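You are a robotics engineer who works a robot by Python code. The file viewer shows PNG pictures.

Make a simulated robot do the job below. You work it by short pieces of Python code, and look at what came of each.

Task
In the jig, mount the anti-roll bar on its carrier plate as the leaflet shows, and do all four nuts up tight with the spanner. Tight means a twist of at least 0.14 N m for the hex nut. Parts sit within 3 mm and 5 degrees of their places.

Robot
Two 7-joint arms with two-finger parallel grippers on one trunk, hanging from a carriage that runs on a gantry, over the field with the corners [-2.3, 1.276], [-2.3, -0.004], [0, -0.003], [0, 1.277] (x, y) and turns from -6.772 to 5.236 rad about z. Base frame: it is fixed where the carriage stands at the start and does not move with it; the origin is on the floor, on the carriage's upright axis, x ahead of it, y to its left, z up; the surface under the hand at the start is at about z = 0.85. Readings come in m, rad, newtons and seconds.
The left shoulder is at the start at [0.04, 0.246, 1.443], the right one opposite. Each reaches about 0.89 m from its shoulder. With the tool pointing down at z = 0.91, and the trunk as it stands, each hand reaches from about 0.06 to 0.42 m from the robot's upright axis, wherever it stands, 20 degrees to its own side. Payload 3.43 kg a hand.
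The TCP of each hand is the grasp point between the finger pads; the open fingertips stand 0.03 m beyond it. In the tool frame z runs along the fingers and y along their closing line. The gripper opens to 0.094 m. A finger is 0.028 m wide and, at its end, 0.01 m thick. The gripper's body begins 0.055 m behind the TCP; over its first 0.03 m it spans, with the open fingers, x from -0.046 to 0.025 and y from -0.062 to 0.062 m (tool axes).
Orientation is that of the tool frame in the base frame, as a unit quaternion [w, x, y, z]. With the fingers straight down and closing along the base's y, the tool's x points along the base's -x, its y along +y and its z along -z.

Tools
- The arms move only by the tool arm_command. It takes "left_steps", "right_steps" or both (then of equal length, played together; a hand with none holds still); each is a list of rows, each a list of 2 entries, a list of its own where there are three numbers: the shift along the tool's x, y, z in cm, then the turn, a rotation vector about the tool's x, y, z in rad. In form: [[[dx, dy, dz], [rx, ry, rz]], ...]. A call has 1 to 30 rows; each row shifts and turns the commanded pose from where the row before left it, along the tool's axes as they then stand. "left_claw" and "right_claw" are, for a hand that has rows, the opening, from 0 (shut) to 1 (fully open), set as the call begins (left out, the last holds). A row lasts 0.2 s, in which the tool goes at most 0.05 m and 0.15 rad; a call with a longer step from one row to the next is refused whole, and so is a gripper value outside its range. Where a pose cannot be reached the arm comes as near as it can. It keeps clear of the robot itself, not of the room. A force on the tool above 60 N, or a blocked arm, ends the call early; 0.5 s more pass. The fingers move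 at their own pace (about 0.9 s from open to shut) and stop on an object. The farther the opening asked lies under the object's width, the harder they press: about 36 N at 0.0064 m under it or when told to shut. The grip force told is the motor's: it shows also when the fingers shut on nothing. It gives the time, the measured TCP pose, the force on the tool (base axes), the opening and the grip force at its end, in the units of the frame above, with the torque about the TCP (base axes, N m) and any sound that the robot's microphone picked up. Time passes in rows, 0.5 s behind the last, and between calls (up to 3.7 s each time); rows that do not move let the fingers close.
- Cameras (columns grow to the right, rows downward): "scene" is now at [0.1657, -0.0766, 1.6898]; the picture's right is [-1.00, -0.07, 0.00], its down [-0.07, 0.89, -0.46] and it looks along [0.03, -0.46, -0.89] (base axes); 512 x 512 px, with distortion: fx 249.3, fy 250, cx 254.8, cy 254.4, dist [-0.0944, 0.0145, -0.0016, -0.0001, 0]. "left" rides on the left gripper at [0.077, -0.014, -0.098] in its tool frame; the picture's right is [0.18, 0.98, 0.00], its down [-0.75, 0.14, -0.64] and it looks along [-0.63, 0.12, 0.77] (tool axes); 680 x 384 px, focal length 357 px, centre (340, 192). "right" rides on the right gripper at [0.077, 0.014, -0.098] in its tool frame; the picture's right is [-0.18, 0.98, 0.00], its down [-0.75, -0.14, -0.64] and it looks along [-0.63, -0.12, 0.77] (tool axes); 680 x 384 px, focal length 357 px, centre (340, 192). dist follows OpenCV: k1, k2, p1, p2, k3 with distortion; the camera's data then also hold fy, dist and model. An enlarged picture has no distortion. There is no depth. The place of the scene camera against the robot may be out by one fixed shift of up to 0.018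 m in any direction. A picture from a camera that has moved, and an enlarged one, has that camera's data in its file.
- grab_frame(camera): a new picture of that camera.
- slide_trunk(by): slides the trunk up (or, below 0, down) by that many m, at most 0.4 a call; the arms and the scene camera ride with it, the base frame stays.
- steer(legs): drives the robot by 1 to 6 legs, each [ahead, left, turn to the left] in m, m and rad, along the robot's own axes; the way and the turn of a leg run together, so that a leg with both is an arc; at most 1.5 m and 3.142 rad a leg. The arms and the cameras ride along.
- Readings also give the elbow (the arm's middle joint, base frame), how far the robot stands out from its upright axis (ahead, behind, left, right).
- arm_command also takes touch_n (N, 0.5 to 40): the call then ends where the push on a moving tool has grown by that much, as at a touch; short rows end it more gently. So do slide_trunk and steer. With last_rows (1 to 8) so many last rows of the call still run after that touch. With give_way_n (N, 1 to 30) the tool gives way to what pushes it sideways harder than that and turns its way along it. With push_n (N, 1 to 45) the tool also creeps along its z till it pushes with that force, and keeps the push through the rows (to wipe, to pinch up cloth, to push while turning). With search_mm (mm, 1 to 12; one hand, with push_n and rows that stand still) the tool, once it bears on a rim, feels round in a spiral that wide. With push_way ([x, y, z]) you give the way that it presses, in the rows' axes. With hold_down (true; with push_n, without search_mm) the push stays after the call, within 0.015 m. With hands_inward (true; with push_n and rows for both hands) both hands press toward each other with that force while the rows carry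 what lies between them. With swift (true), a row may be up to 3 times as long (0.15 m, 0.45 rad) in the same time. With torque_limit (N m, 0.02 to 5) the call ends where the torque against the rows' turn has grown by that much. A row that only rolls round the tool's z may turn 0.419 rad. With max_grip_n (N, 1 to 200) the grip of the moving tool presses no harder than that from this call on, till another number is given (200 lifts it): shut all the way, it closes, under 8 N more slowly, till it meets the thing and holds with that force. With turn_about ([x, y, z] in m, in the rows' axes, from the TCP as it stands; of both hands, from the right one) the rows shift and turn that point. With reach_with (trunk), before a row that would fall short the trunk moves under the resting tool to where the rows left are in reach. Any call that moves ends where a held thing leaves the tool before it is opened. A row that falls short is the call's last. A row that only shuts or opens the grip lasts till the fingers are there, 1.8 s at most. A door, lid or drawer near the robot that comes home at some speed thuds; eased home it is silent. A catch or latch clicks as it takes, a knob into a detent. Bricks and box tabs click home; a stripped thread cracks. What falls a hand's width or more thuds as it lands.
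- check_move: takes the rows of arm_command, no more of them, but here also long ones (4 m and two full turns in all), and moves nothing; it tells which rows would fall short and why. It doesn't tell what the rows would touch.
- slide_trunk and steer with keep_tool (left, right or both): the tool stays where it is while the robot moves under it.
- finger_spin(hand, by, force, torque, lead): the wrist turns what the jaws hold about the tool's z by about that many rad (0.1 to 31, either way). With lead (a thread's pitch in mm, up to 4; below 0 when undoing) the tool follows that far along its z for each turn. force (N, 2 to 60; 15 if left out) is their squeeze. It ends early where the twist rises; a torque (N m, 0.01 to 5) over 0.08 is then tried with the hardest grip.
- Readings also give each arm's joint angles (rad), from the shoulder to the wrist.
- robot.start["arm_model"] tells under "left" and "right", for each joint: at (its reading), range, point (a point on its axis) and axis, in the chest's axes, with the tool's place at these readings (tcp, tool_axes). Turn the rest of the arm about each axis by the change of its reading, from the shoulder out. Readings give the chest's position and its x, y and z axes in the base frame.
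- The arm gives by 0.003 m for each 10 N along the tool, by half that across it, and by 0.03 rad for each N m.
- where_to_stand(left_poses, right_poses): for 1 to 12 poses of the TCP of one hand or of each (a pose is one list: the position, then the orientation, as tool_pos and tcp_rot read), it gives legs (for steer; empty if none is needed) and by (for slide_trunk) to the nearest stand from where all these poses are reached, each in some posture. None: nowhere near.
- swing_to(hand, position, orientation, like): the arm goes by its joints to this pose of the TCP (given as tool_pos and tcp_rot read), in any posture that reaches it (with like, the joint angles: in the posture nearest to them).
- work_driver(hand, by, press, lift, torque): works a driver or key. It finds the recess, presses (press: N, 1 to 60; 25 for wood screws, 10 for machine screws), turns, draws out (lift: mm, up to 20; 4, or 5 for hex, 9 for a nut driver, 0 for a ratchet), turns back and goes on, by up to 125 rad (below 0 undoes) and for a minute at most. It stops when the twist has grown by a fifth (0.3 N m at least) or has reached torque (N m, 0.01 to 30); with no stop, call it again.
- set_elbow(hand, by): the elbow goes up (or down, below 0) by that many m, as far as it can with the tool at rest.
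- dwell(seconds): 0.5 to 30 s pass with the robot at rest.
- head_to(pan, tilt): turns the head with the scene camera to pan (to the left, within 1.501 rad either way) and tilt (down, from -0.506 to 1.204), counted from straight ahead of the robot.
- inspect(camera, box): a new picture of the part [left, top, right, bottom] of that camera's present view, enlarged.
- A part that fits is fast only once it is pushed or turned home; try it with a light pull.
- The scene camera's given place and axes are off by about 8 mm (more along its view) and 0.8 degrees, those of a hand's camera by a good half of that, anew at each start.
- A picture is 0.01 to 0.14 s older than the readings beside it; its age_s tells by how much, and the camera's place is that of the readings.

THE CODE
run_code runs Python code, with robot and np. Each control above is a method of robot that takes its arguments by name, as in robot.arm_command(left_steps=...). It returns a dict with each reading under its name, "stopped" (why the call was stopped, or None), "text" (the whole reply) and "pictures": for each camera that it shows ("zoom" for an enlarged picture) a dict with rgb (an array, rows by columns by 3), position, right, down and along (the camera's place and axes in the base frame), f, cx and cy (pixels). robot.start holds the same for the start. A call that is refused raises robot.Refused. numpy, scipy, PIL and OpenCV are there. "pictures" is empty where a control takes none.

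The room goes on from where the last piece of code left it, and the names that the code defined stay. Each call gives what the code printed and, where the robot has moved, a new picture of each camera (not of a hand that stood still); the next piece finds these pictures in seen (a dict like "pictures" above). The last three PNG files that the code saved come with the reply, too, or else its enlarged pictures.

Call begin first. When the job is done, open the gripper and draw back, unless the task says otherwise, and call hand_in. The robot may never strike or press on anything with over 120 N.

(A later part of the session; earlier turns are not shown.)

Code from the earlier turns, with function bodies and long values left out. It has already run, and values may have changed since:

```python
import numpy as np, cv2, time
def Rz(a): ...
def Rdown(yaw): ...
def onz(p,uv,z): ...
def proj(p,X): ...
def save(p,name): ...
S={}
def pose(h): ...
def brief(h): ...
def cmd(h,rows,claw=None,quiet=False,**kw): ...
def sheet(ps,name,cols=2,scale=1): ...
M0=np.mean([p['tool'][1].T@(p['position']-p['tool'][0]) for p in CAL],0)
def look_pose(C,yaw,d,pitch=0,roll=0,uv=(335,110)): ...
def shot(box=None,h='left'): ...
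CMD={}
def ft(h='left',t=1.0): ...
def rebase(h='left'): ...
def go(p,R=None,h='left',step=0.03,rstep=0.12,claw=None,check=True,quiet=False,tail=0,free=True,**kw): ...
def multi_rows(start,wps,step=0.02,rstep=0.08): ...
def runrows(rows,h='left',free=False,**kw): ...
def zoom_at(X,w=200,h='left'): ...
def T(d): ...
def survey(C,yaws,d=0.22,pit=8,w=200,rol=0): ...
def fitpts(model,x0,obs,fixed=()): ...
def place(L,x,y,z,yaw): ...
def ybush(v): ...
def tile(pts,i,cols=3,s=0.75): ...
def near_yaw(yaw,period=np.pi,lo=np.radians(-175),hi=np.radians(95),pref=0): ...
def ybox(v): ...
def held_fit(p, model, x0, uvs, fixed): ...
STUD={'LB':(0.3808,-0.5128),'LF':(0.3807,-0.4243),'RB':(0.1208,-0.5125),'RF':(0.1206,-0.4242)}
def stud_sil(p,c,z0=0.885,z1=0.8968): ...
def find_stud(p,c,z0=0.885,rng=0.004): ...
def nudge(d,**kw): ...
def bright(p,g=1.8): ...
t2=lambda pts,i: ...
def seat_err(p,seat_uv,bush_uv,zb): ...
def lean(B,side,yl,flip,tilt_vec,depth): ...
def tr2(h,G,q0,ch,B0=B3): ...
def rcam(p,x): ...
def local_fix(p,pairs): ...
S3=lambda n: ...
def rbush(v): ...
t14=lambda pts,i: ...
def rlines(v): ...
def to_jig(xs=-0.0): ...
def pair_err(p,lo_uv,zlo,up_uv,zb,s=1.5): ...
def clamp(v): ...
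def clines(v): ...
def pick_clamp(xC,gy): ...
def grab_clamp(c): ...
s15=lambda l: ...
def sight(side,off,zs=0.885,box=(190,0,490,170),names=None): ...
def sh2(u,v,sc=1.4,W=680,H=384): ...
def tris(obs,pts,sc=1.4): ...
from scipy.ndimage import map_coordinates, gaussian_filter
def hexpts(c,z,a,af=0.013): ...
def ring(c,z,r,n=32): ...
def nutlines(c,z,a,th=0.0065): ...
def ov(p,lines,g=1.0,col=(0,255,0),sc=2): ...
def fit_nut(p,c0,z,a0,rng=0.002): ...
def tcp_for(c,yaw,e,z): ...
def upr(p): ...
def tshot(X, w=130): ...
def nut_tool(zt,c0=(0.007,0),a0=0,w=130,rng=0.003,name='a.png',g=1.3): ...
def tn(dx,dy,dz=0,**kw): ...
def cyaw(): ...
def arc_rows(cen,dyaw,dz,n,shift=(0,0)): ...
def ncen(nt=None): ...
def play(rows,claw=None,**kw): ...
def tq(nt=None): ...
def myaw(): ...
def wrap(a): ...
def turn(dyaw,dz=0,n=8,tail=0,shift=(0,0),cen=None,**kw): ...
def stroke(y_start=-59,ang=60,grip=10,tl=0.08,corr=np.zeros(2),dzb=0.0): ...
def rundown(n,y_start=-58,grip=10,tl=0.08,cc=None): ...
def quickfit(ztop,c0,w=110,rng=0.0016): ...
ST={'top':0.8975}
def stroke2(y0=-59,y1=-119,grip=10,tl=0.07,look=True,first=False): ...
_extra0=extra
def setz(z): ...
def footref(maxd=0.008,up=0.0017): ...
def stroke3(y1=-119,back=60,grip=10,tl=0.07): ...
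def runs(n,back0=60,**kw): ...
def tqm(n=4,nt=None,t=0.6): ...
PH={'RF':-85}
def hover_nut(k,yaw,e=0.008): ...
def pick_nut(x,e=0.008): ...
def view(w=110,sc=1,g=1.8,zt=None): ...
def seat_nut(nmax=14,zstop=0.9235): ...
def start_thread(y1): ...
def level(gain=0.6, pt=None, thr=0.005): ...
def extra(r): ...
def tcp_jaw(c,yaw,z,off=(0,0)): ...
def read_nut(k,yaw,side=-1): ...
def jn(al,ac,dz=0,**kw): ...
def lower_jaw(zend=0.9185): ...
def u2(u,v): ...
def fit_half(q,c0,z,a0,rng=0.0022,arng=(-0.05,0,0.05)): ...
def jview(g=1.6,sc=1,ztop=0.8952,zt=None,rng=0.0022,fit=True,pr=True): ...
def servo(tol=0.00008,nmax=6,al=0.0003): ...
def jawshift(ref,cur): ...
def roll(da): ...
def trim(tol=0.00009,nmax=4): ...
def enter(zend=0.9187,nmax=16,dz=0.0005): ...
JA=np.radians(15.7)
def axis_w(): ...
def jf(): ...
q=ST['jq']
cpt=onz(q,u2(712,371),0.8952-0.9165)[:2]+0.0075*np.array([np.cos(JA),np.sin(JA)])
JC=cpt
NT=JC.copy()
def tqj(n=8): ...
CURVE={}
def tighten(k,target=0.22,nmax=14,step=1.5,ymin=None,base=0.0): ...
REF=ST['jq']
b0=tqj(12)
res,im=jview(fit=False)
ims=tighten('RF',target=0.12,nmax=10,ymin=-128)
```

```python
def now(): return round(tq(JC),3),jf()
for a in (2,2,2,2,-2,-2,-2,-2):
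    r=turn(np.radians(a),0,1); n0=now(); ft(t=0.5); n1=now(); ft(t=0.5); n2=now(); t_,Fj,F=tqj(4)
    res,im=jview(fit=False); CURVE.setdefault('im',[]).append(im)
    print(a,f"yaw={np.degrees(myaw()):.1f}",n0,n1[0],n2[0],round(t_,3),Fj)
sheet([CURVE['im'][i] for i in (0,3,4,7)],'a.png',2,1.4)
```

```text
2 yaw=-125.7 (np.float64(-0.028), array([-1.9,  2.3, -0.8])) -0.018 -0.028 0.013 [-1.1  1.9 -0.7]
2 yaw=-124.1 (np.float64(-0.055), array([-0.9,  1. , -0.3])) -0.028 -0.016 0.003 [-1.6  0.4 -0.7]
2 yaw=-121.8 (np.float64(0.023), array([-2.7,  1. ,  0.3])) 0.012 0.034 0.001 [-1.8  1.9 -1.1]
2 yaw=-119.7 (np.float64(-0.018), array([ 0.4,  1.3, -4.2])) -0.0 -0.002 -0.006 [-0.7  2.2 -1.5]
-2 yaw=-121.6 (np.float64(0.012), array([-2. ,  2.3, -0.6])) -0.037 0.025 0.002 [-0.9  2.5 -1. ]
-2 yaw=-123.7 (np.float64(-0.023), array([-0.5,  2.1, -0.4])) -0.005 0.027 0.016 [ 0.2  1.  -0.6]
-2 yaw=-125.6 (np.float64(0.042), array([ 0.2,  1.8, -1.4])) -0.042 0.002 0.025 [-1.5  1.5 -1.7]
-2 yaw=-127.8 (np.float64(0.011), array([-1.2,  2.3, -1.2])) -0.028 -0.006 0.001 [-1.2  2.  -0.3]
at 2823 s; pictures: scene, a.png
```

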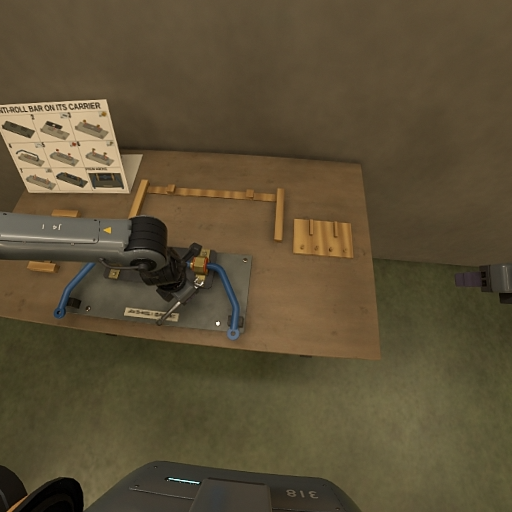

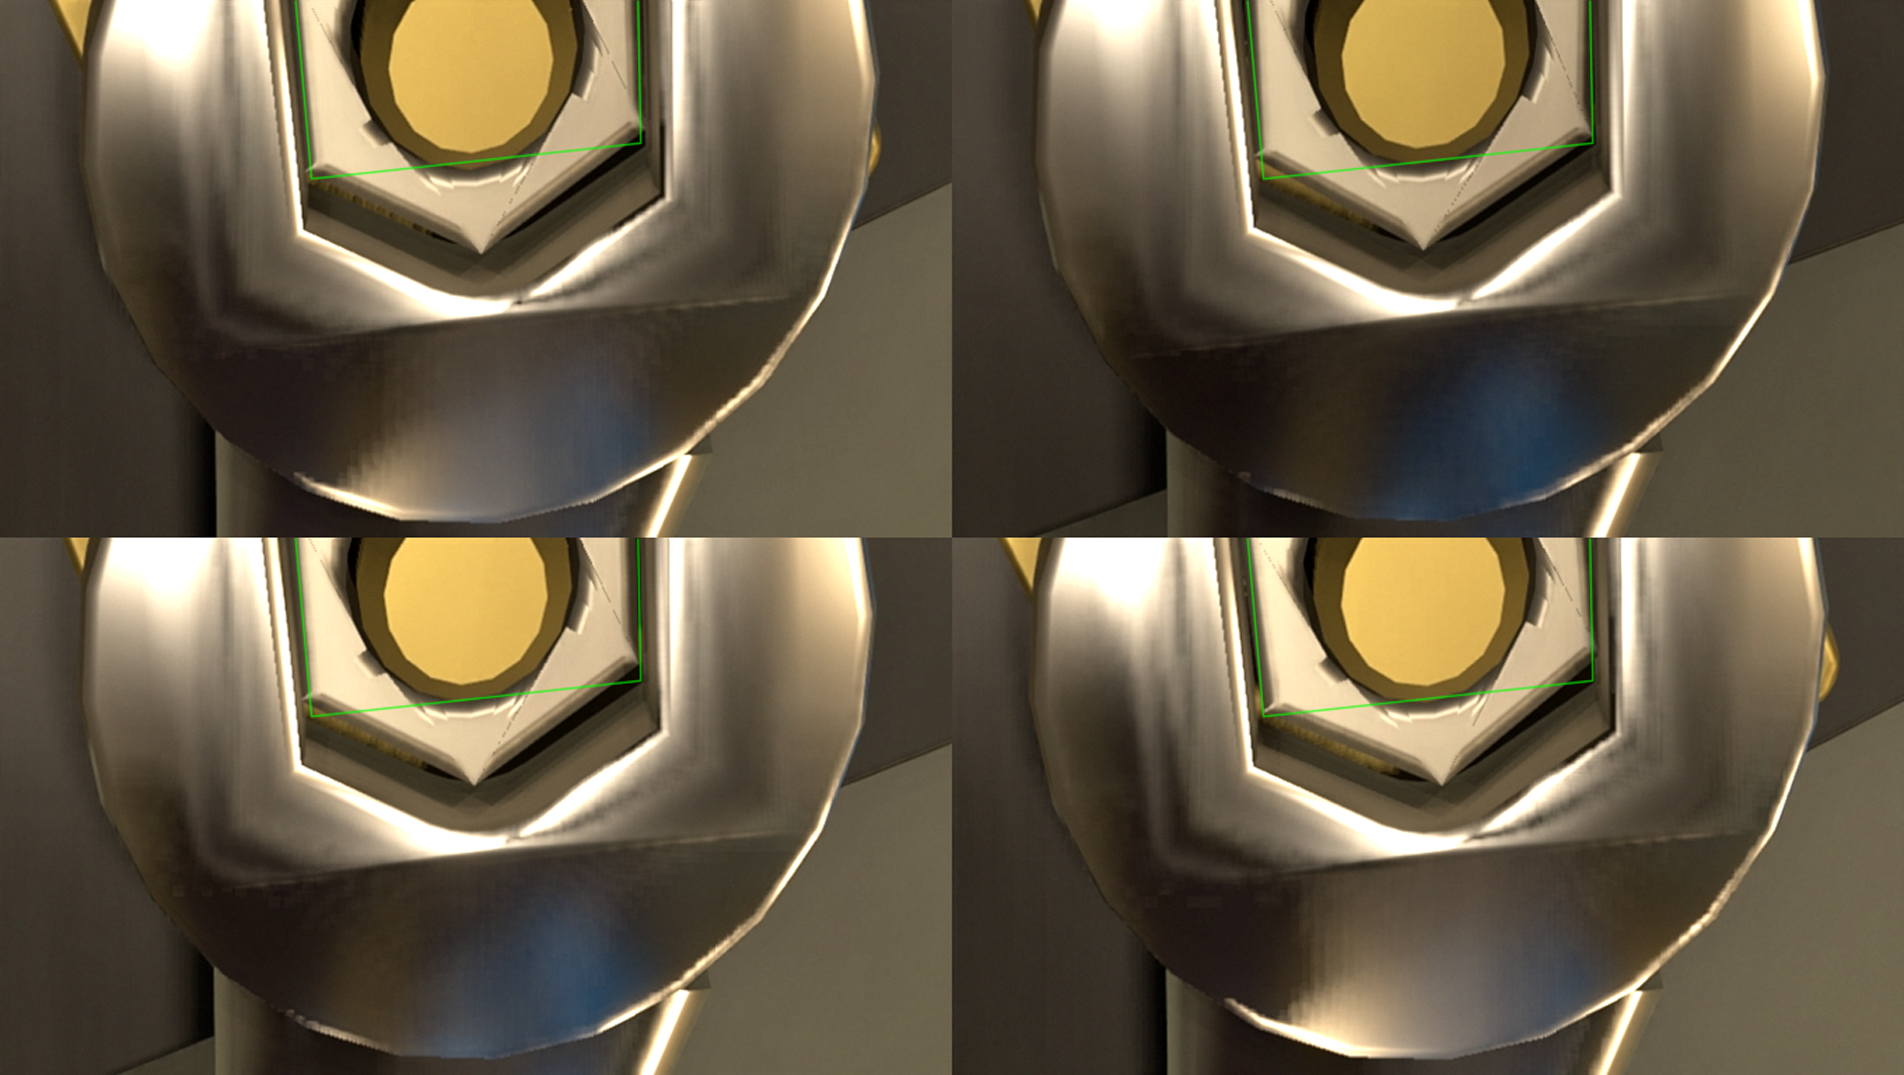

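```python
turn(np.radians(1.5),0,1)
PH['RF']=-127.8+15.7+2
def jaw_off():
    F=np.array(S['left_mean force']); r=jn(-0.016,0,step=0.001,touch_n=6,quiet=True); assert not r['stopped'],r['stopped']
    tn(0,0,0.02,step=0.003,quiet=True); rebase('left'); tn(0,0,0.05,step=0.01,quiet=True)
jaw_off()
def low_look(C,yaw,d=0.2,pit=-28,uv=(190,170),w=112):
    p_,R_=look_pose(C,yaw,d,pit,0,uv=uv)
    pts=[p_+R_@v for v in ([0.06,0.015,0.028],[0.06,-0.015,0.028],[0.014,0.017,0.03],[-0.014,0.017,0.03],[0.014,-0.017,0.03],[-0.115,0,0.03],[0.1,0,-0.08])]
    print('TCP',p_.round(3),'lowest',np.round([v[2] for v in pts],3),'cam',(p_+R_@M0).round(3)); return p_,R_,min(v[2] for v in pts)
for yaw in (90,70,45):
    low_look([0.1206,-0.4242,0.889],yaw,d=0.26)
```

```text
TCP [ 0.208 -0.308  0.934] lowest [0.881 0.881 0.901 0.914 0.901 0.962 0.958] cam [ 0.193 -0.194  0.985]
TCP [ 0.242 -0.345  0.934] lowest [0.881 0.881 0.901 0.914 0.901 0.962 0.958] cam [ 0.268 -0.232  0.985]
TCP [ 0.264 -0.404  0.934] lowest [0.881 0.881 0.901 0.914 0.901 0.962 0.958] cam [ 0.335 -0.313  0.985]
at 2830 s; pictures: scene, left
```

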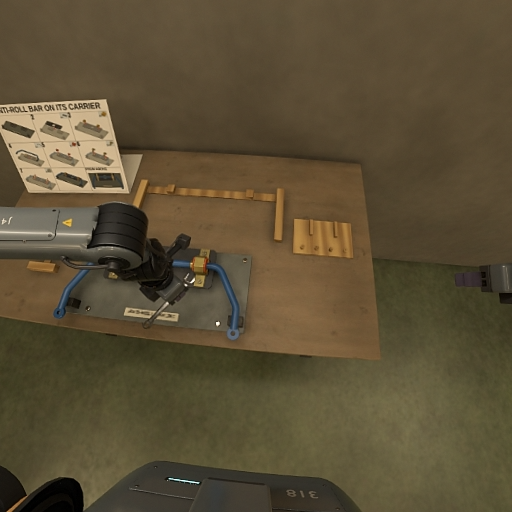

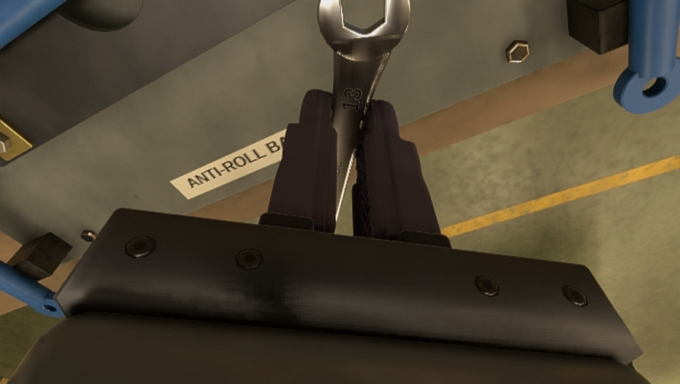

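```python
go([0.20,-0.38,1.02],Rdown(np.radians(-90)),step=0.015,rstep=0.07,quiet=True)
go([0.22,-0.38,1.02],Rdown(np.radians(70)),step=0.015,rstep=0.08,quiet=True)
Cn=np.array([0.1206,-0.4242,0.889])
p_,R_,lo=low_look(Cn,70,d=0.26,pit=-24)
go(p_+[0,0,0.05],R_,step=0.015,rstep=0.06,quiet=True)
go(p_,R_,step=0.004,touch_n=3,tail=1)
z1=zoom_at(Cn,112)
save(ov(z1,nutlines(Cn,0.8955,np.radians(PH['RF'])),1.0,sc=1) if False else cv2.resize(np.clip(z1['rgb']*1.6,0,255).astype(np.uint8),None,fx=2,fy=2,interpolation=cv2.INTER_CUBIC),'a.png')
```

```text
TCP [ 0.241 -0.348  0.942] lowest [0.892 0.892 0.909 0.92  0.909 0.961 0.974] cam [ 0.265 -0.239  1.001]
left: p=[ 0.2408 -0.3477  0.9422] yaw=70.1 z=[-0.1455 -0.3791 -0.9139] F=[0.2, -0.3, -0.8] M=[-0.01, 0.01, 0.01] open=0.0139 grip=36.3 q=[1.651, 1.368, -2.199, 2.374, -0.737, -0.562, 1.946] stopped=None dev mm=[-0.1  0.5  0.1] mrad=[ 3.  5. -1.]
at 2845 s; pictures: scene, left, a.png
```

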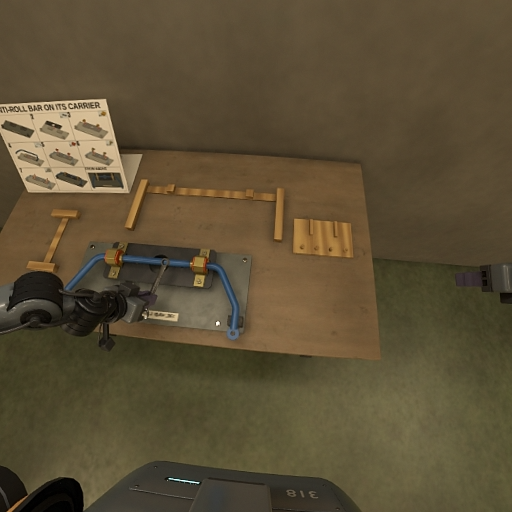

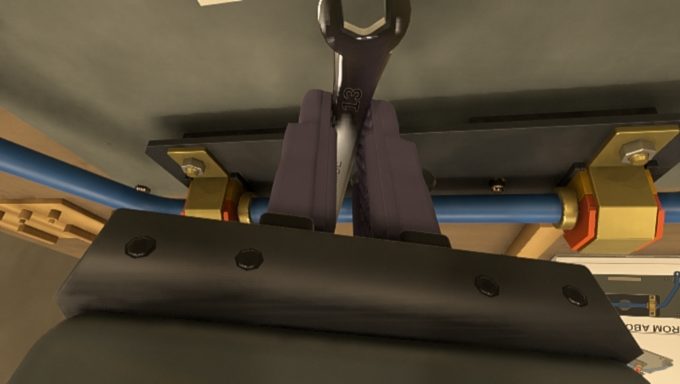

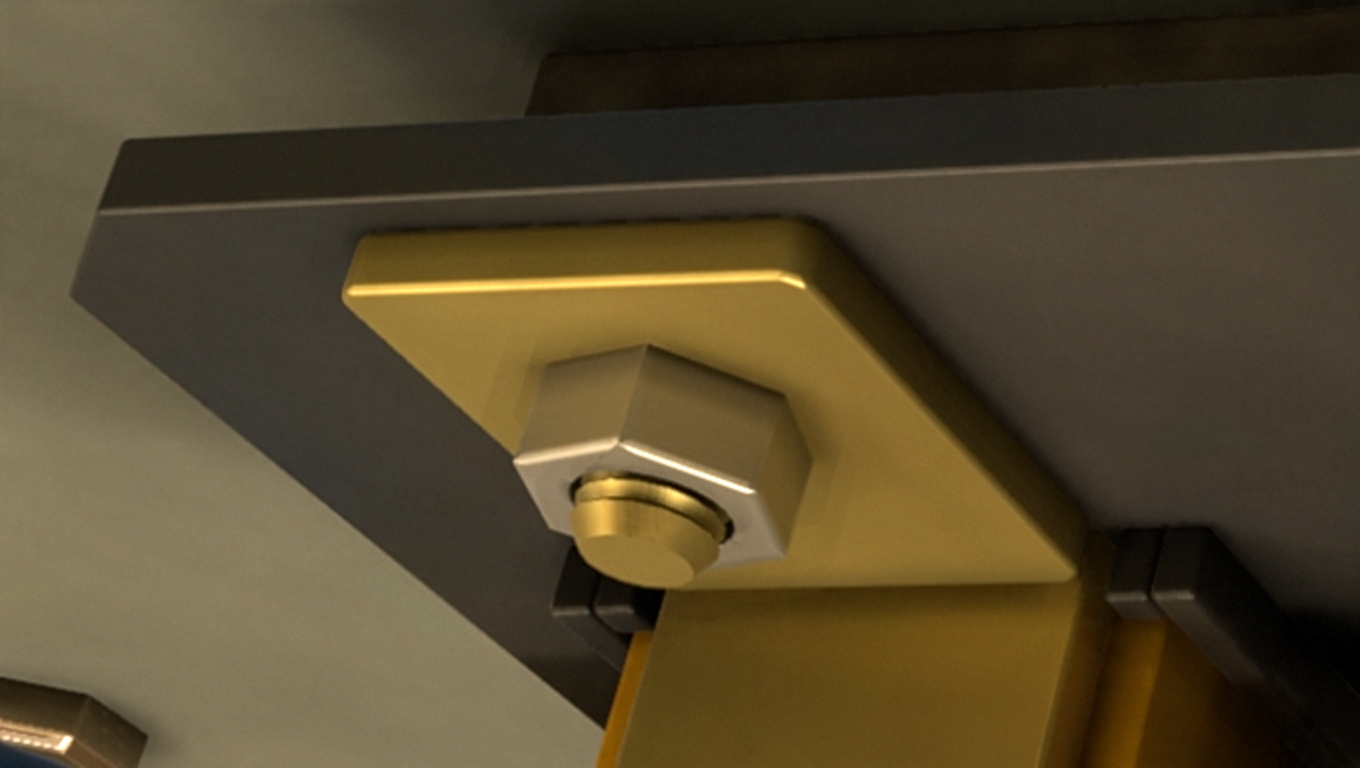

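```python
Cl=np.array([0.3807,-0.4243,0.892])
z2=zoom_at(Cl,112); z1=zoom_at(Cn+[0,0,0.003],90)
def flip(p,g=1.6): return np.clip(p['rgb'][::-1,::-1]*g,0,255).astype(np.uint8)
sheet([flip(z1),flip(z2)],'a.png',1,2.0)
for k,z_,C_ in (('RF',z1,Cn),('LF',z2,Cl)):
    x,s_=fit_nut(z_,C_[:2],0.8952,np.radians(PH[k]),0.003); print(k,x[:2].round(4),np.degrees(x[2]).round(1),s_,PH[k])
```

```text
RF [ 0.1186 -0.4267] -108.4 1.2273448 -110.1
LF [ 0.3819 -0.4235] -79.9 1.0830483 -81
at 2845 s; pictures: a.png
```

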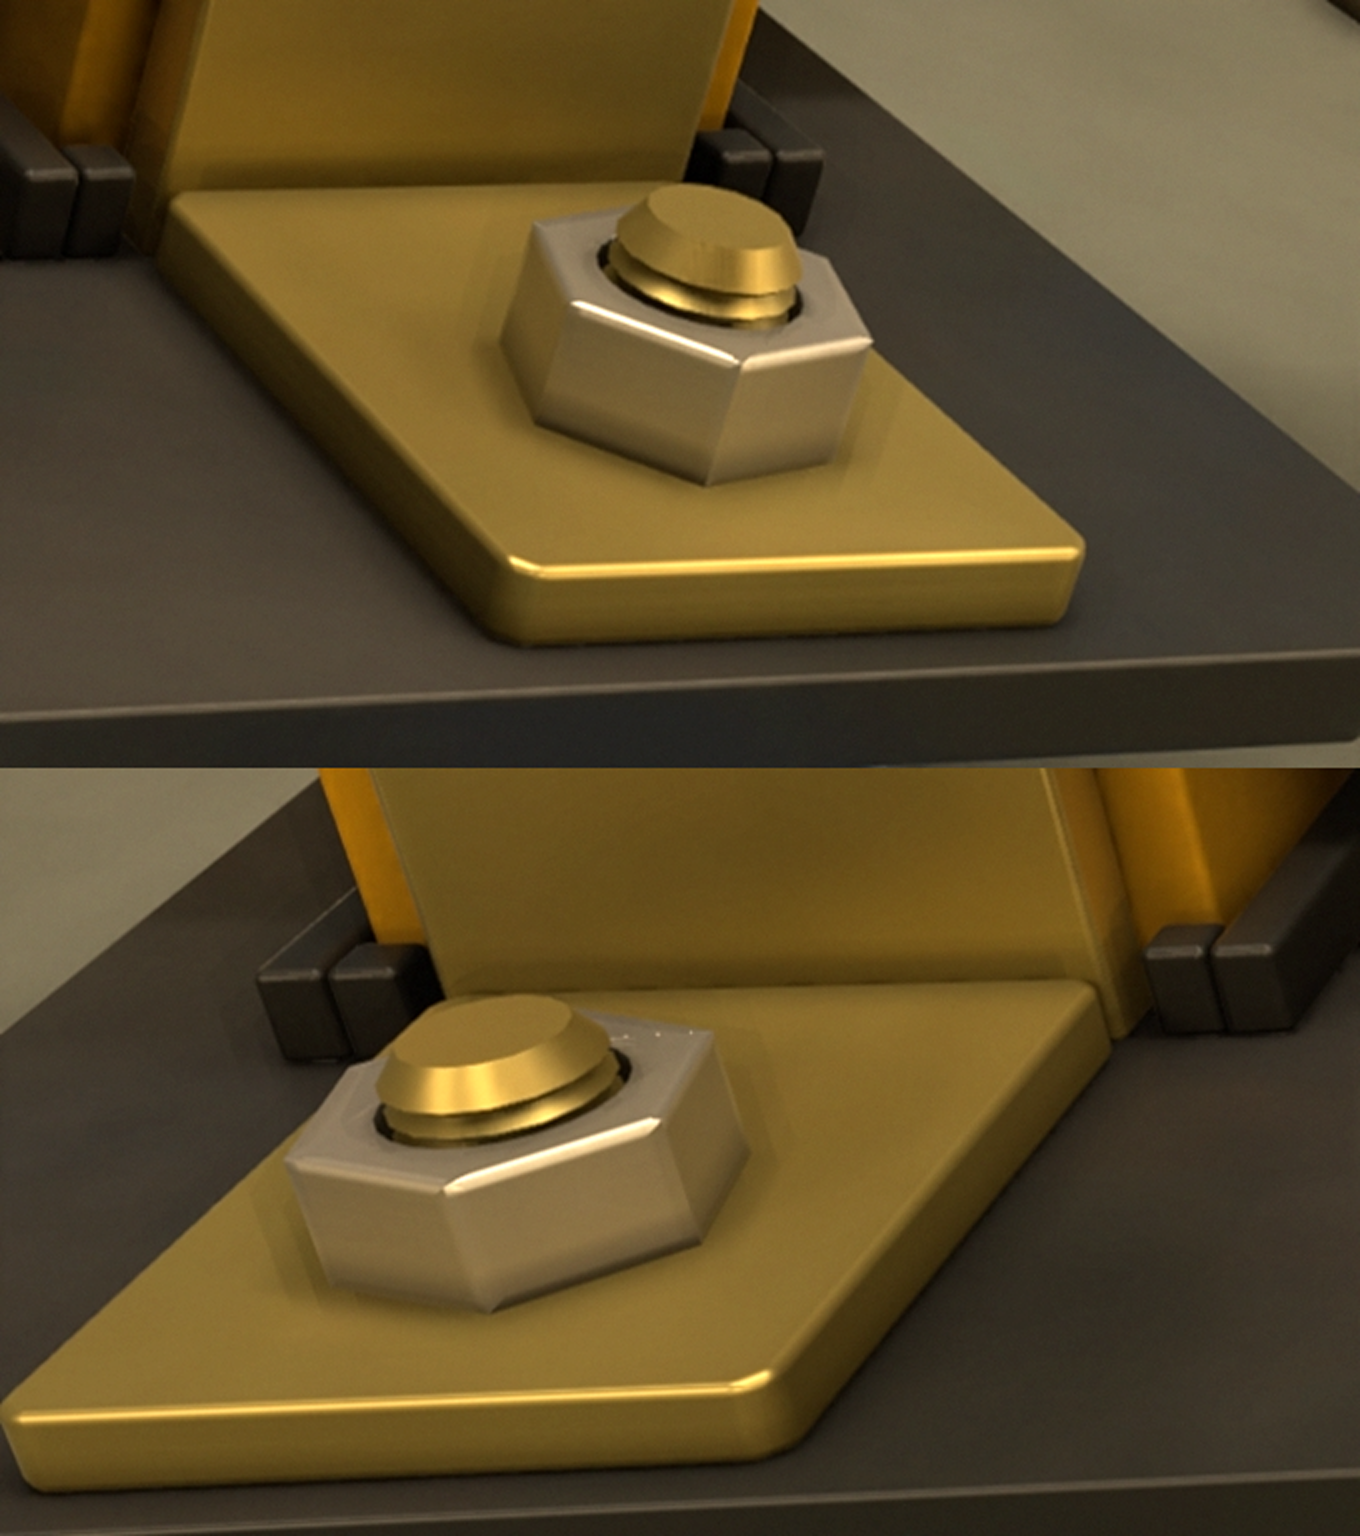

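```python
PH['RF']=-109.3+60
go(CMD['left'][0]+[0,0,0.06],step=0.01,quiet=True)
go([0.22,-0.38,1.02],Rdown(np.radians(70)),step=0.015,rstep=0.06,quiet=True)
go([0.18,-0.38,1.02],Rdown(np.radians(-65)),step=0.015,rstep=0.08,quiet=True)
def fit_stud(q,c0,z,rng=0.003):
    l=gaussian_filter(np.log(q['rgb'].astype(np.float32).sum(2)+30),0.8)
    def samp(X): uv=proj(q,X); return map_coordinates(l,[uv[:,1],uv[:,0]],order=1,mode='nearest'),uv[:,1]>2
    def sc(c):
        (a,m),(b,m2)=samp(ring(c,z,0.00285,48)[:-1]),samp(ring(c,z,0.00335,48)[:-1]); m=m&m2
        (a2,m3),(b2,m4)=samp(ring(c,z-0.0018,0.0038,48)[:-1]),samp(ring(c,z-0.0018,0.0046,48)[:-1]); m3=m3&m4
        return -(np.minimum(np.abs(a-b),0.5)*m).mean()-0.5*(np.minimum(np.abs(a2-b2),0.5)*m3).mean()
    g=np.arange(-rng,rng+1e-9,0.00025); best=min((sc(c0+[i,j]),*(c0+[i,j])) for i in g for j in g); c=np.array(best[1:])
    best=min((sc(c+[i*6e-5,j*6e-5]),*(c+[i*6e-5,j*6e-5])) for i in range(-3,4) for j in range(-3,4)); return np.array(best[1:]),-best[0]
def sview(al0=-0.0025,sc=2,g=1.6):
    q=upr(shot([308,0,420,63])); ST['jq']=q; z=0.8985-CMD['left'][0][2]; u=np.array([np.cos(JA),np.sin(JA)]); n=np.array([-u[1],u[0]])
    c,s_=fit_stud(q,JC+u*al0,z); d=c-JC; print('stud vs jaw: along %.2f across %.2f score %.2f'%(d@u*1000,d@n*1000,s_))
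    L=[ring(c,z,0.0031)]+[np.array([[*(JC+n*s*0.00663+u*a),-0.0255] for a in (-0.005,0.003)]) for s in (-1,1)]
    return (d@u,d@n),ov(q,L,g,sc=sc)
def hover_jaw(k,side=-1):
    yaw=PH[k]-np.degrees(JA); x,im=read_nut(k,yaw,side); yaw=PH[k]-np.degrees(JA)
    off=0.0025*np.array([-np.cos(JA),-np.sin(JA)])
    go(tcp_jaw(STUD[k],yaw,0.968,off),Rdown(np.radians(yaw)),step=0.01,quiet=True)
    r=go(tcp_jaw(STUD[k],yaw,0.928,off),step=0.004,touch_n=2,tail=1); ft(t=0.5)
    d,im2=sview(); save(im,'a.png'); save(im2,'b.png'); return d
dj=hover_jaw('RF')
```

```text
left: p=[ 0.1336 -0.3757  0.9668] yaw=-65.0 z=[ 0. -0. -1.] F=[0.5, 0.3, -0.3] M=[0.02, -0.02, 0.0] open=0.0138 grip=36.1 q=[1.81, 0.651, -2.142, 2.138, -1.112, -0.058, 0.283] stopped=None dev mm=[-0.3  1.  -1. ] mrad=[-0.  0. -0.]
RF [ 0.1212 -0.4246] -47.6 2.27
left: p=[ 0.1009 -0.383   0.9282] yaw=-63.1 z=[ 0.0028  0.0007 -1.    ] F=[0.3, -0.4, -0.9] M=[0.0, 0.01, -0.01] open=0.0138 grip=36.0 q=[1.714, 0.52, -2.149, 2.033, -1.061, -0.106, 0.346] stopped=None dev mm=[ 2.2 -0.   0.2] mrad=[ 1. -2.  4.]
stud vs jaw: along -1.99 across -2.10 score 0.44
at 2862 s; pictures: scene, left, a.png, b.png
```

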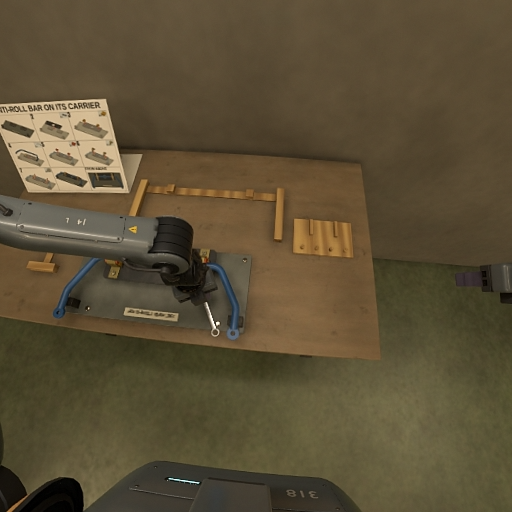

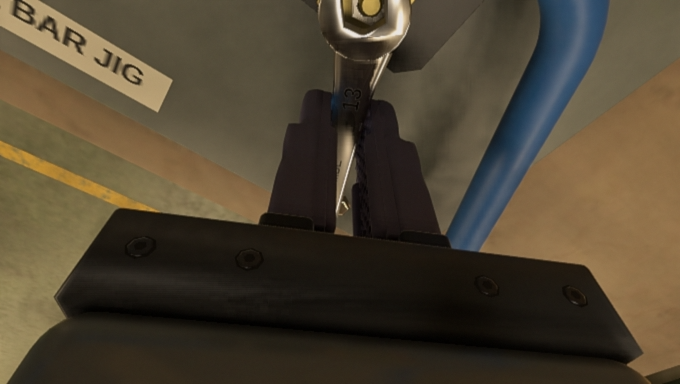

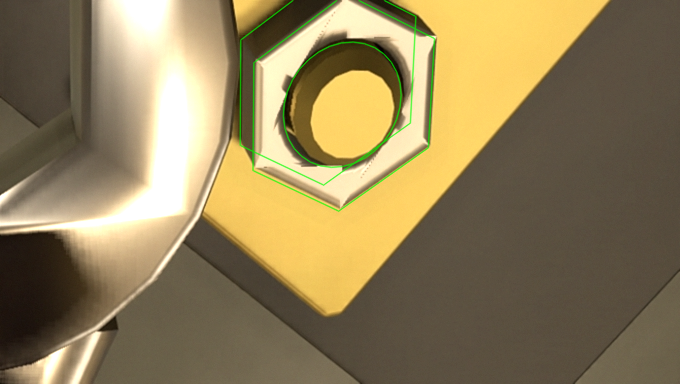

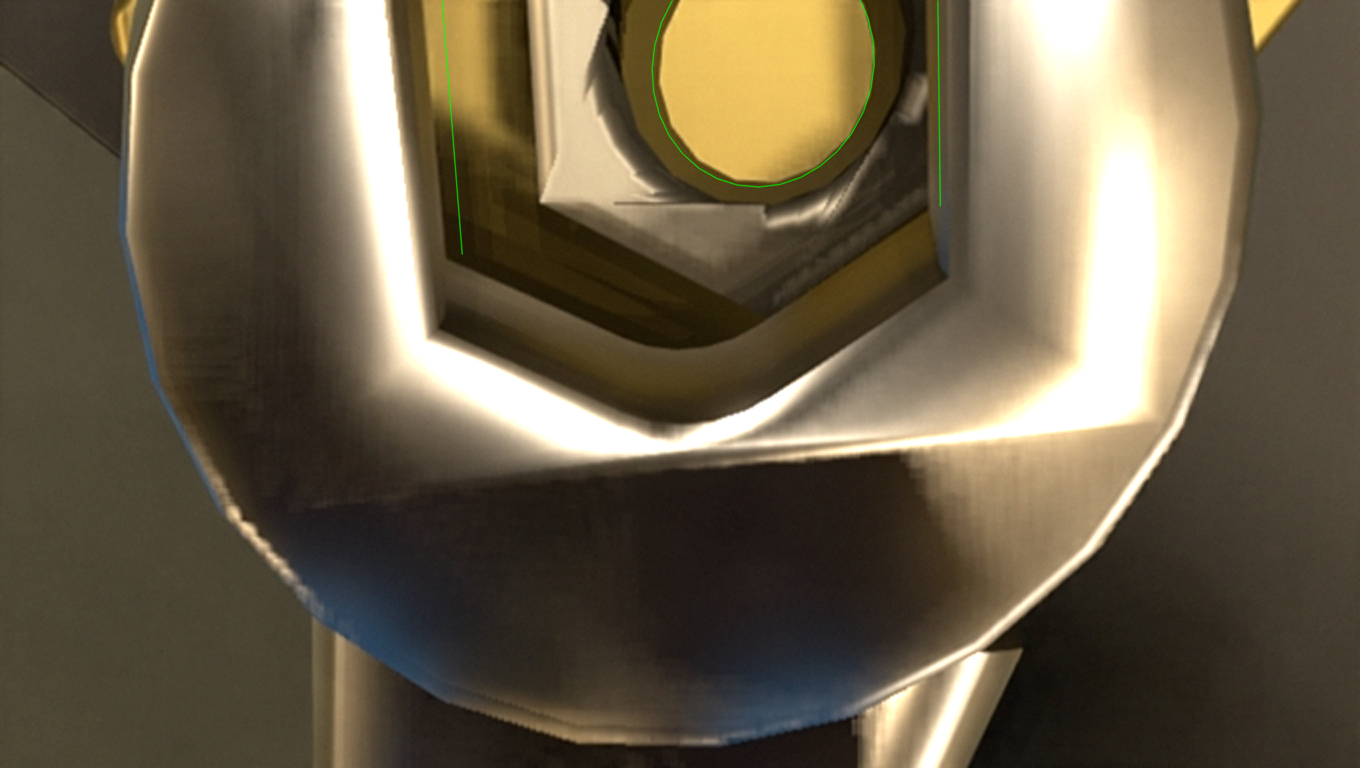

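```python
def jadj(ac):
    global JC,NT
    JC=JC+ac*np.array([-np.sin(JA),np.cos(JA)]); NT=JC.copy()
jadj(0.00037)
jn(0,-0.0023,step=0.001,quiet=True); ft(t=0.5)
dj,im=sview(sc=2); save(im,'a.png')
```

```text
stud vs jaw: along -2.42 across 0.30 score 0.50
at 2864 s; pictures: scene, a.png
```

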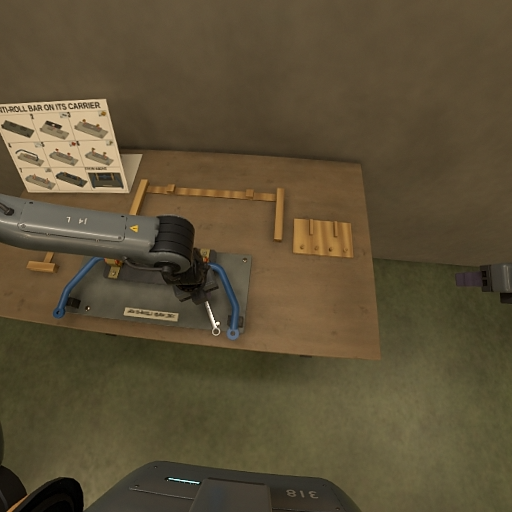

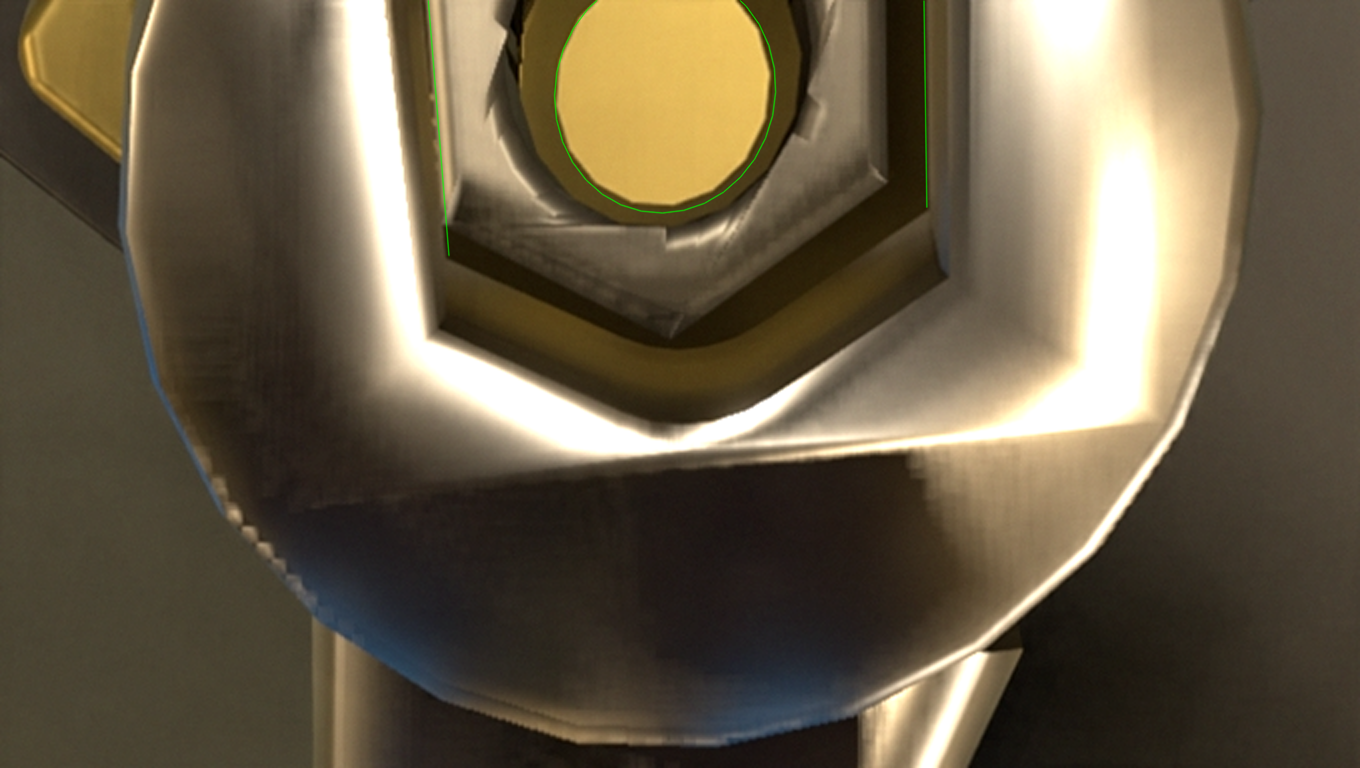

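```python
def slide_on(dj,z=0.9152):
    jn(dj[0]-0.0155,dj[1],step=0.003,quiet=True)
    r=tn(0,0,z-CMD['left'][0][2],step=0.001,touch_n=2,tail=1,quiet=True)
    if r['stopped']: print('touch on the way down',brief('left')); return False
    P0=CMD['left'][0].copy(); u=axis_w()[0]
    for attempt in range(6):
        left=0.0165-(CMD['left'][0]-P0)@u
        r=jn(left,0,step=0.0006,touch_n=2.5,quiet=True); ft(t=0.5); adv=(CMD['left'][0]-P0)@u
        print('advanced %.1f mm'%(adv*1000),jf(),'stop' if r['stopped'] else '')
        if adv>0.0135: return True
        jn(0.0005,0,quiet=True)
        for a in (0.5,-1.0,0.5) if attempt%2==0 else (-0.9,1.8,-0.9):
            play([[[0,0,0],[0,0,-np.radians(a)/4]]]*4)
    return False
ok=slide_on((dj[0],0.0004)); print(ok,brief('left'))
res,im=jview(fit=False,sc=2); save(im,'a.png'); REF=ST['jq']
```

```text
advanced 15.3 mm [-0.4 -1.1 -1.5] stop
True left: p=[ 0.0958 -0.3822  0.9146] yaw=-63.2 z=[ 0. -0. -1.] F=[-1.1, -0.4, -1.5] M=[-0.05, 0.09, -0.12] open=0.0138 grip=36.3 q=[1.693, 0.501, -2.171, 2.009, -1.031, -0.122, 0.335] stopped=None
at 2875 s; pictures: scene, left, a.png
```

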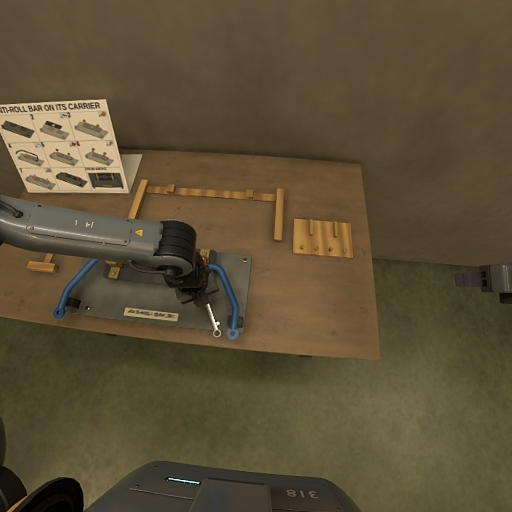

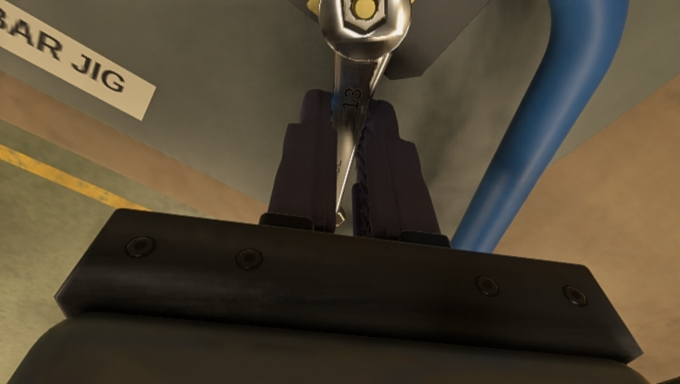

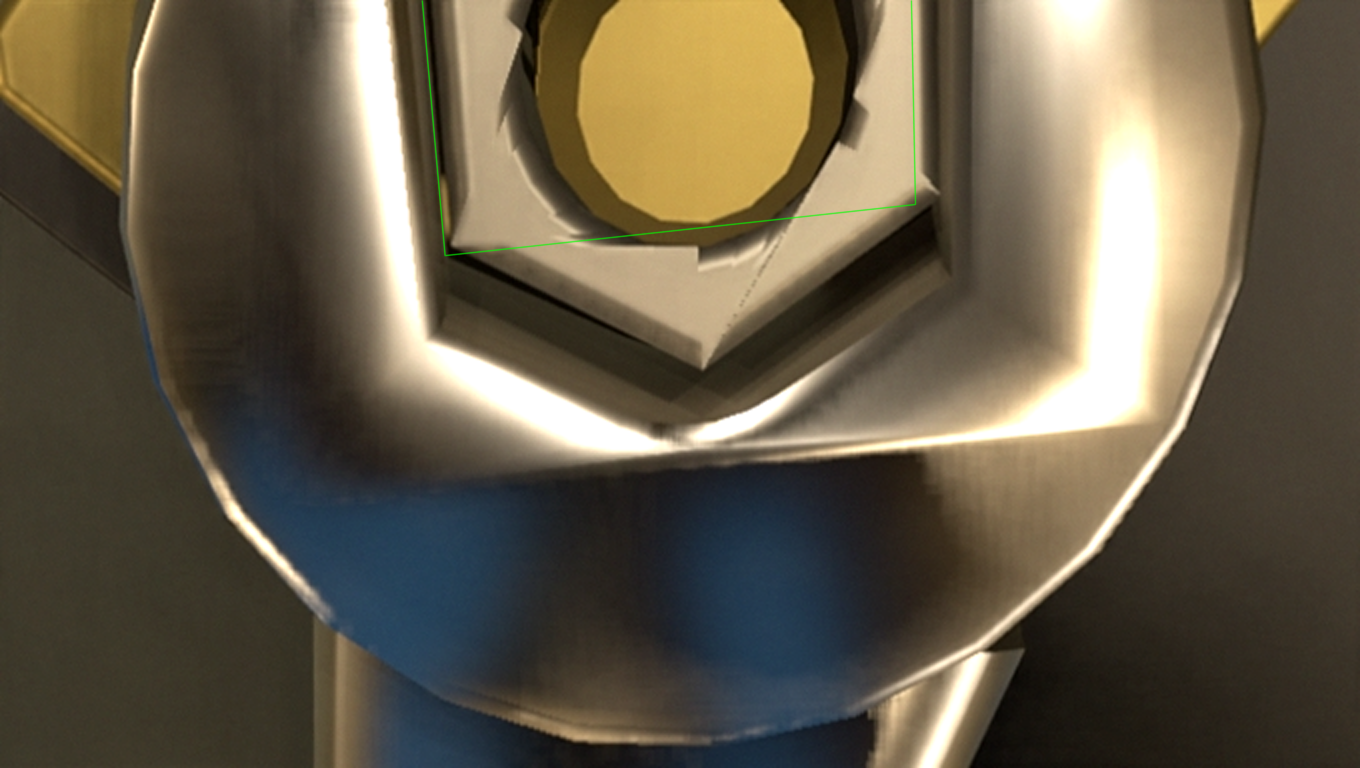

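```python
def slow(deg,per=0.25,tl=0.08):
    n=max(1,int(round(abs(deg)/per))); p0,R0=CMD['left']; m0=myaw(); cen=ncen(JC); a=np.radians(deg)
    kw=dict(torque_limit=tl) if tl else {}
    r=cmd('left',[[[0,0,0],[0,0,-a/n]]]*n,quiet=True,turn_about=[float(JC[0]),float(-JC[1]),0.023],**kw)
    f=np.clip(wrap(myaw()-m0)/a,-0.1,1) if r['stopped'] else 1
    c3=np.r_[cen,0]; Q=Rz(a*f); CMD['left']=(c3+Q@(p0-c3),Q@R0); return r
def extra(r):
    s=_extra0(r)
    return ' | '.join(t for t in s.split(' | ') if t!='stops so far: 3, the hardest at 84 N' and 'changed by as much as was asked' not in t and 'torque grew' not in t)
def creep(k,ymin,target=0.05,deg=2.0,per=0.25,tl=0.08,nmax=40,nt=3):
    for i in range(nmax):
        if np.degrees(cyaw())-deg<ymin: print('range end'); return 'range'
        r=slow(-deg,per,tl); n0=tq(JC); t_,Fj,F=tqj(nt)
        CURVE.setdefault(k,[]).append((np.degrees(myaw()),t_))
        print(f"yaw={np.degrees(myaw()):.1f} first={n0:.3f} twist={t_:.3f} F={Fj} z={pose('left')[0][2]:.4f}",'TQ-STOP '+r['stopped'][:18] if r['stopped'] else '')
        if t_>=target or np.linalg.norm(F)>9: return 'twist'
        if np.hypot(*F[:2])>1.8: nudge(np.r_[np.clip(F[:2]*0.00007,-0.0003,0.0003),0],quiet=True)
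print(creep('RF',-95,nmax=18))
res,im=jview(fit=False,sc=1); save(im,'a.png')
```

```text
yaw=-65.1 first=0.017 twist=-0.021 F=[-0.1  0.3 -0.3] z=0.9136 
yaw=-67.3 first=0.082 twist=0.017 F=[-0.8 -0.9 -0.3] z=0.9152 
yaw=-69.2 first=0.030 twist=0.011 F=[ 1.  -2.9 -0.7] z=0.9155 
yaw=-70.9 first=0.027 twist=0.013 F=[-0.5 -0.6 -1.2] z=0.9148 
yaw=-73.0 first=0.081 twist=0.019 F=[-0.5 -1.3 -1.9] z=0.9140 
yaw=-75.0 first=0.068 twist=-0.040 F=[-0.8 -0.9 -0.2] z=0.9152 
yaw=-77.2 first=0.135 twist=0.029 F=[-0.9 -2.  -0.7] z=0.9154 
yaw=-79.3 first=0.103 twist=0.043 F=[ 1.  -2.6 -1. ] z=0.9147 
yaw=-81.2 first=0.174 twist=-0.007 F=[-0.5 -1.3 -0.2] z=0.9143 
yaw=-83.1 first=0.098 twist=0.050 F=[-0.6 -1.  -0.4] z=0.9149 
twist
at 2910 s; pictures: scene, left, a.png
```

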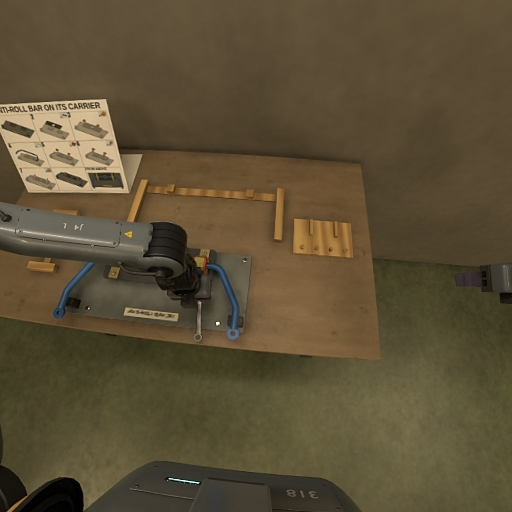

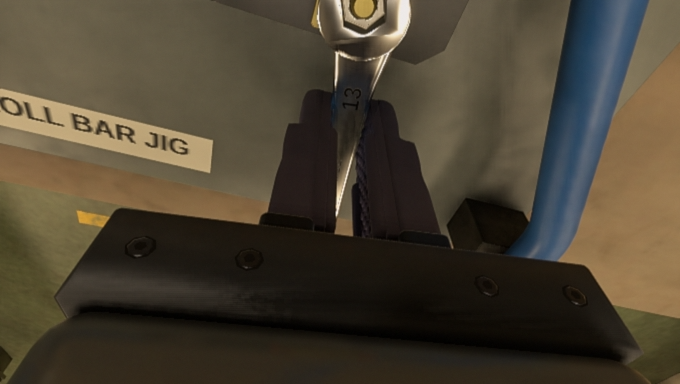

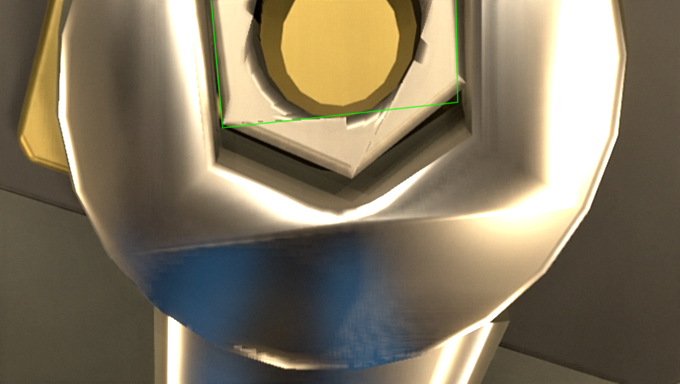

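```python
import inspect as _insp
def raw():
    F=np.array(S['left_ft_force']); M=np.array(S['left_moment']); u,n_=axis_w()
    return 'Fal=%.1f Fac=%.1f Fz=%.1f Mz=%.3f tq=%.3f'%(F@u,F@n_,F[2],M[2],tq(JC))
print(brief('left'), np.degrees(cyaw()), np.degrees(myaw()))
for i in range(3):
    t0=S['time']; r=slow(-2,0.25,0.08); a=raw(); t1=S['time']
    ft(t=0.5); b=raw(); t2=S['time']
    print('yaw c %.2f m %.2f'%(np.degrees(cyaw()),np.degrees(myaw())),'| dt %.1f'%(t1-t0),a,'| dt %.1f'%(t2-t1),b,r['stopped'])
print(r['text'])
```

```text
left: p=[ 0.1131 -0.3765  0.9149] yaw=-83.1 z=[ 0. -0. -1.] F=[0.0, -0.1, -0.3] M=[0.01, -0.01, 0.0] open=0.0138 grip=36.0 q=[1.689, 0.553, -2.169, 2.04, -1.044, -0.143, -0.037] stopped=None -83.29737082682834 -83.1052262962696
yaw c -85.30 m -85.06 | dt 3.0 Fal=-0.2 Fac=-0.7 Fz=0.1 Mz=0.040 tq=0.074 | dt 0.5 Fal=-0.2 Fac=-0.0 Fz=-0.6 Mz=0.000 tq=0.004 None
yaw c -85.62 m -85.38 | dt 1.0 Fal=-0.3 Fac=0.1 Fz=-1.1 Mz=0.010 tq=0.008 | dt 0.6 Fal=0.7 Fac=-0.2 Fz=0.0 Mz=0.010 tq=0.014 stopped in row 3 (left hand): the torque grew by the amount asked; the commanded pose is now the measured one
yaw c -87.62 m -87.41 | dt 2.2 Fal=-0.8 Fac=-3.7 Fz=-2.5 Mz=0.010 tq=0.198 | dt 0.5 Fal=-1.8 Fac=-1.2 Fz=-0.4 Mz=-0.110 tq=-0.032 None
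time: 2917.3
left_tool_pos: [0.1155, -0.3761, 0.9157]
left_tcp_rot: [-0.001, 0.723, -0.691, -0.003]
left_ft_force: [-3.8, -0.4, -2.5]
left_moment: [0.05, -0.05, 0.01]
left_opening: 0.0139
left_grip_force: 36.4
left_joint angles: [1.695, 0.565, -2.176, 2.042, -1.037, -0.133, -0.12]
left_elbow: [0.3568, -0.3356, 1.3306]
right_tool_pos: [-0.5035, -0.4125, 1.1047]
right_tcp_rot: [0.097, 0.732, -0.665, 0.109]
right_ft_force: [-0.4, -0.1, 0.6]
right_moment: [0.03, 0.02, -0.02]
right_opening: 0.0341
right_grip_force: 0.1
right_joint angles: [2.199, 1.531, -2.044, 2.077, -1.429, -0.03, -1.119]
right_elbow: [-0.6341, -0.0793, 1.3227]
left joints allow a turn about the tool's z of: [2.967, -3.142]
trunk travel left (down, up): [-0.463, 0.318]
robot x, y, heading: [-0.0459, 0.0009, -1.569]
stands out: [0.483, 0.094, 0.484, 0.654]
chest position: [-0.05, 0.0024, 1.3101]
chest axes: [[0.0037, -1.0, 0.0001], [1.0, 0.0037, -0.0006], [0.0006, 0.0001, 1.0]]
head pan, tilt: [0.099, 1.148]
stops so far: 3, the hardest at 84 N
at 2918 s; pictures: scene, left
```

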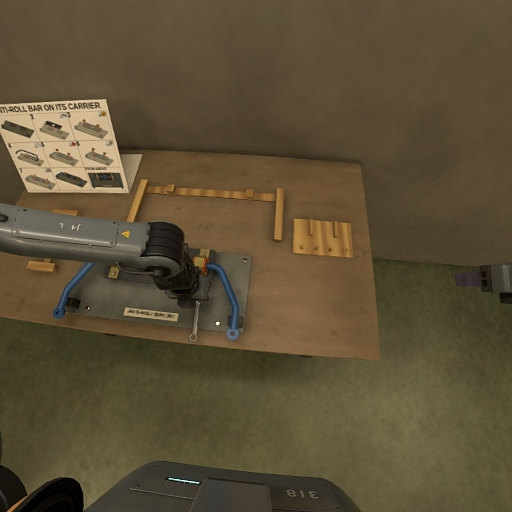

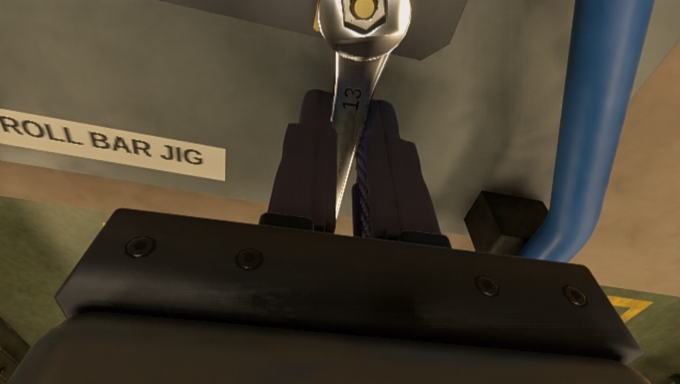

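```python
def slow2(deg,per=0.25,tn_=3.0):
    n=max(1,int(round(abs(deg)/per))); p0,R0=CMD['left']; m0=myaw(); cen=ncen(JC); a=np.radians(deg)
    kw=dict(touch_n=tn_) if tn_ else {}
    r=cmd('left',[[[0,0,0],[0,0,-a/n]]]*n,quiet=True,turn_about=[float(JC[0]),float(-JC[1]),0.023],**kw)
    f=np.clip(wrap(myaw()-m0)/a,-0.1,1) if r['stopped'] else 1
    c3=np.r_[cen,0]; Q=Rz(a*f); CMD['left']=(c3+Q@(p0-c3),Q@R0); return r
print(tqj(3))
for i in range(3):
    t0=S['time']; r=slow2(-2,0.25,2.5); a=raw(); t1=S['time']
    ft(t=0.5); b=raw(); t2=S['time']
    print('yaw c %.2f m %.2f'%(np.degrees(cyaw()),np.degrees(myaw())),'| dt %.1f'%(t1-t0),a,'| dt %.1f'%(t2-t1),b,r['stopped'])
res,im=jview(fit=False,sc=1); save(im,'a.png')
```

```text
(0.015153227674724684, array([-0.3, -2. , -0.4]), array([-1.9767, -0.37  , -0.3733]))
yaw c -88.43 m -88.06 | dt 1.0 Fal=-0.3 Fac=-2.5 Fz=-0.5 Mz=-0.130 tq=-0.006 | dt 0.6 Fal=-0.8 Fac=-0.8 Fz=0.2 Mz=0.000 tq=0.047 stopped in row 3 (left hand): the force on the tool changed by as much as was asked; the commanded pose now lies on the row's line, as far along as the tool got
yaw c -90.43 m -89.84 | dt 1.7 Fal=-0.9 Fac=0.6 Fz=0.3 Mz=0.220 tq=0.203 | dt 0.5 Fal=0.1 Fac=0.1 Fz=-0.2 Mz=0.150 tq=0.145 None
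yaw c -92.43 m -91.94 | dt 1.9 Fal=-1.0 Fac=-0.5 Fz=0.4 Mz=0.230 tq=0.264 | dt 0.5 Fal=1.0 Fac=1.1 Fz=0.0 Mz=0.130 tq=0.066 None
at 2925 s; pictures: scene, left, a.png
```

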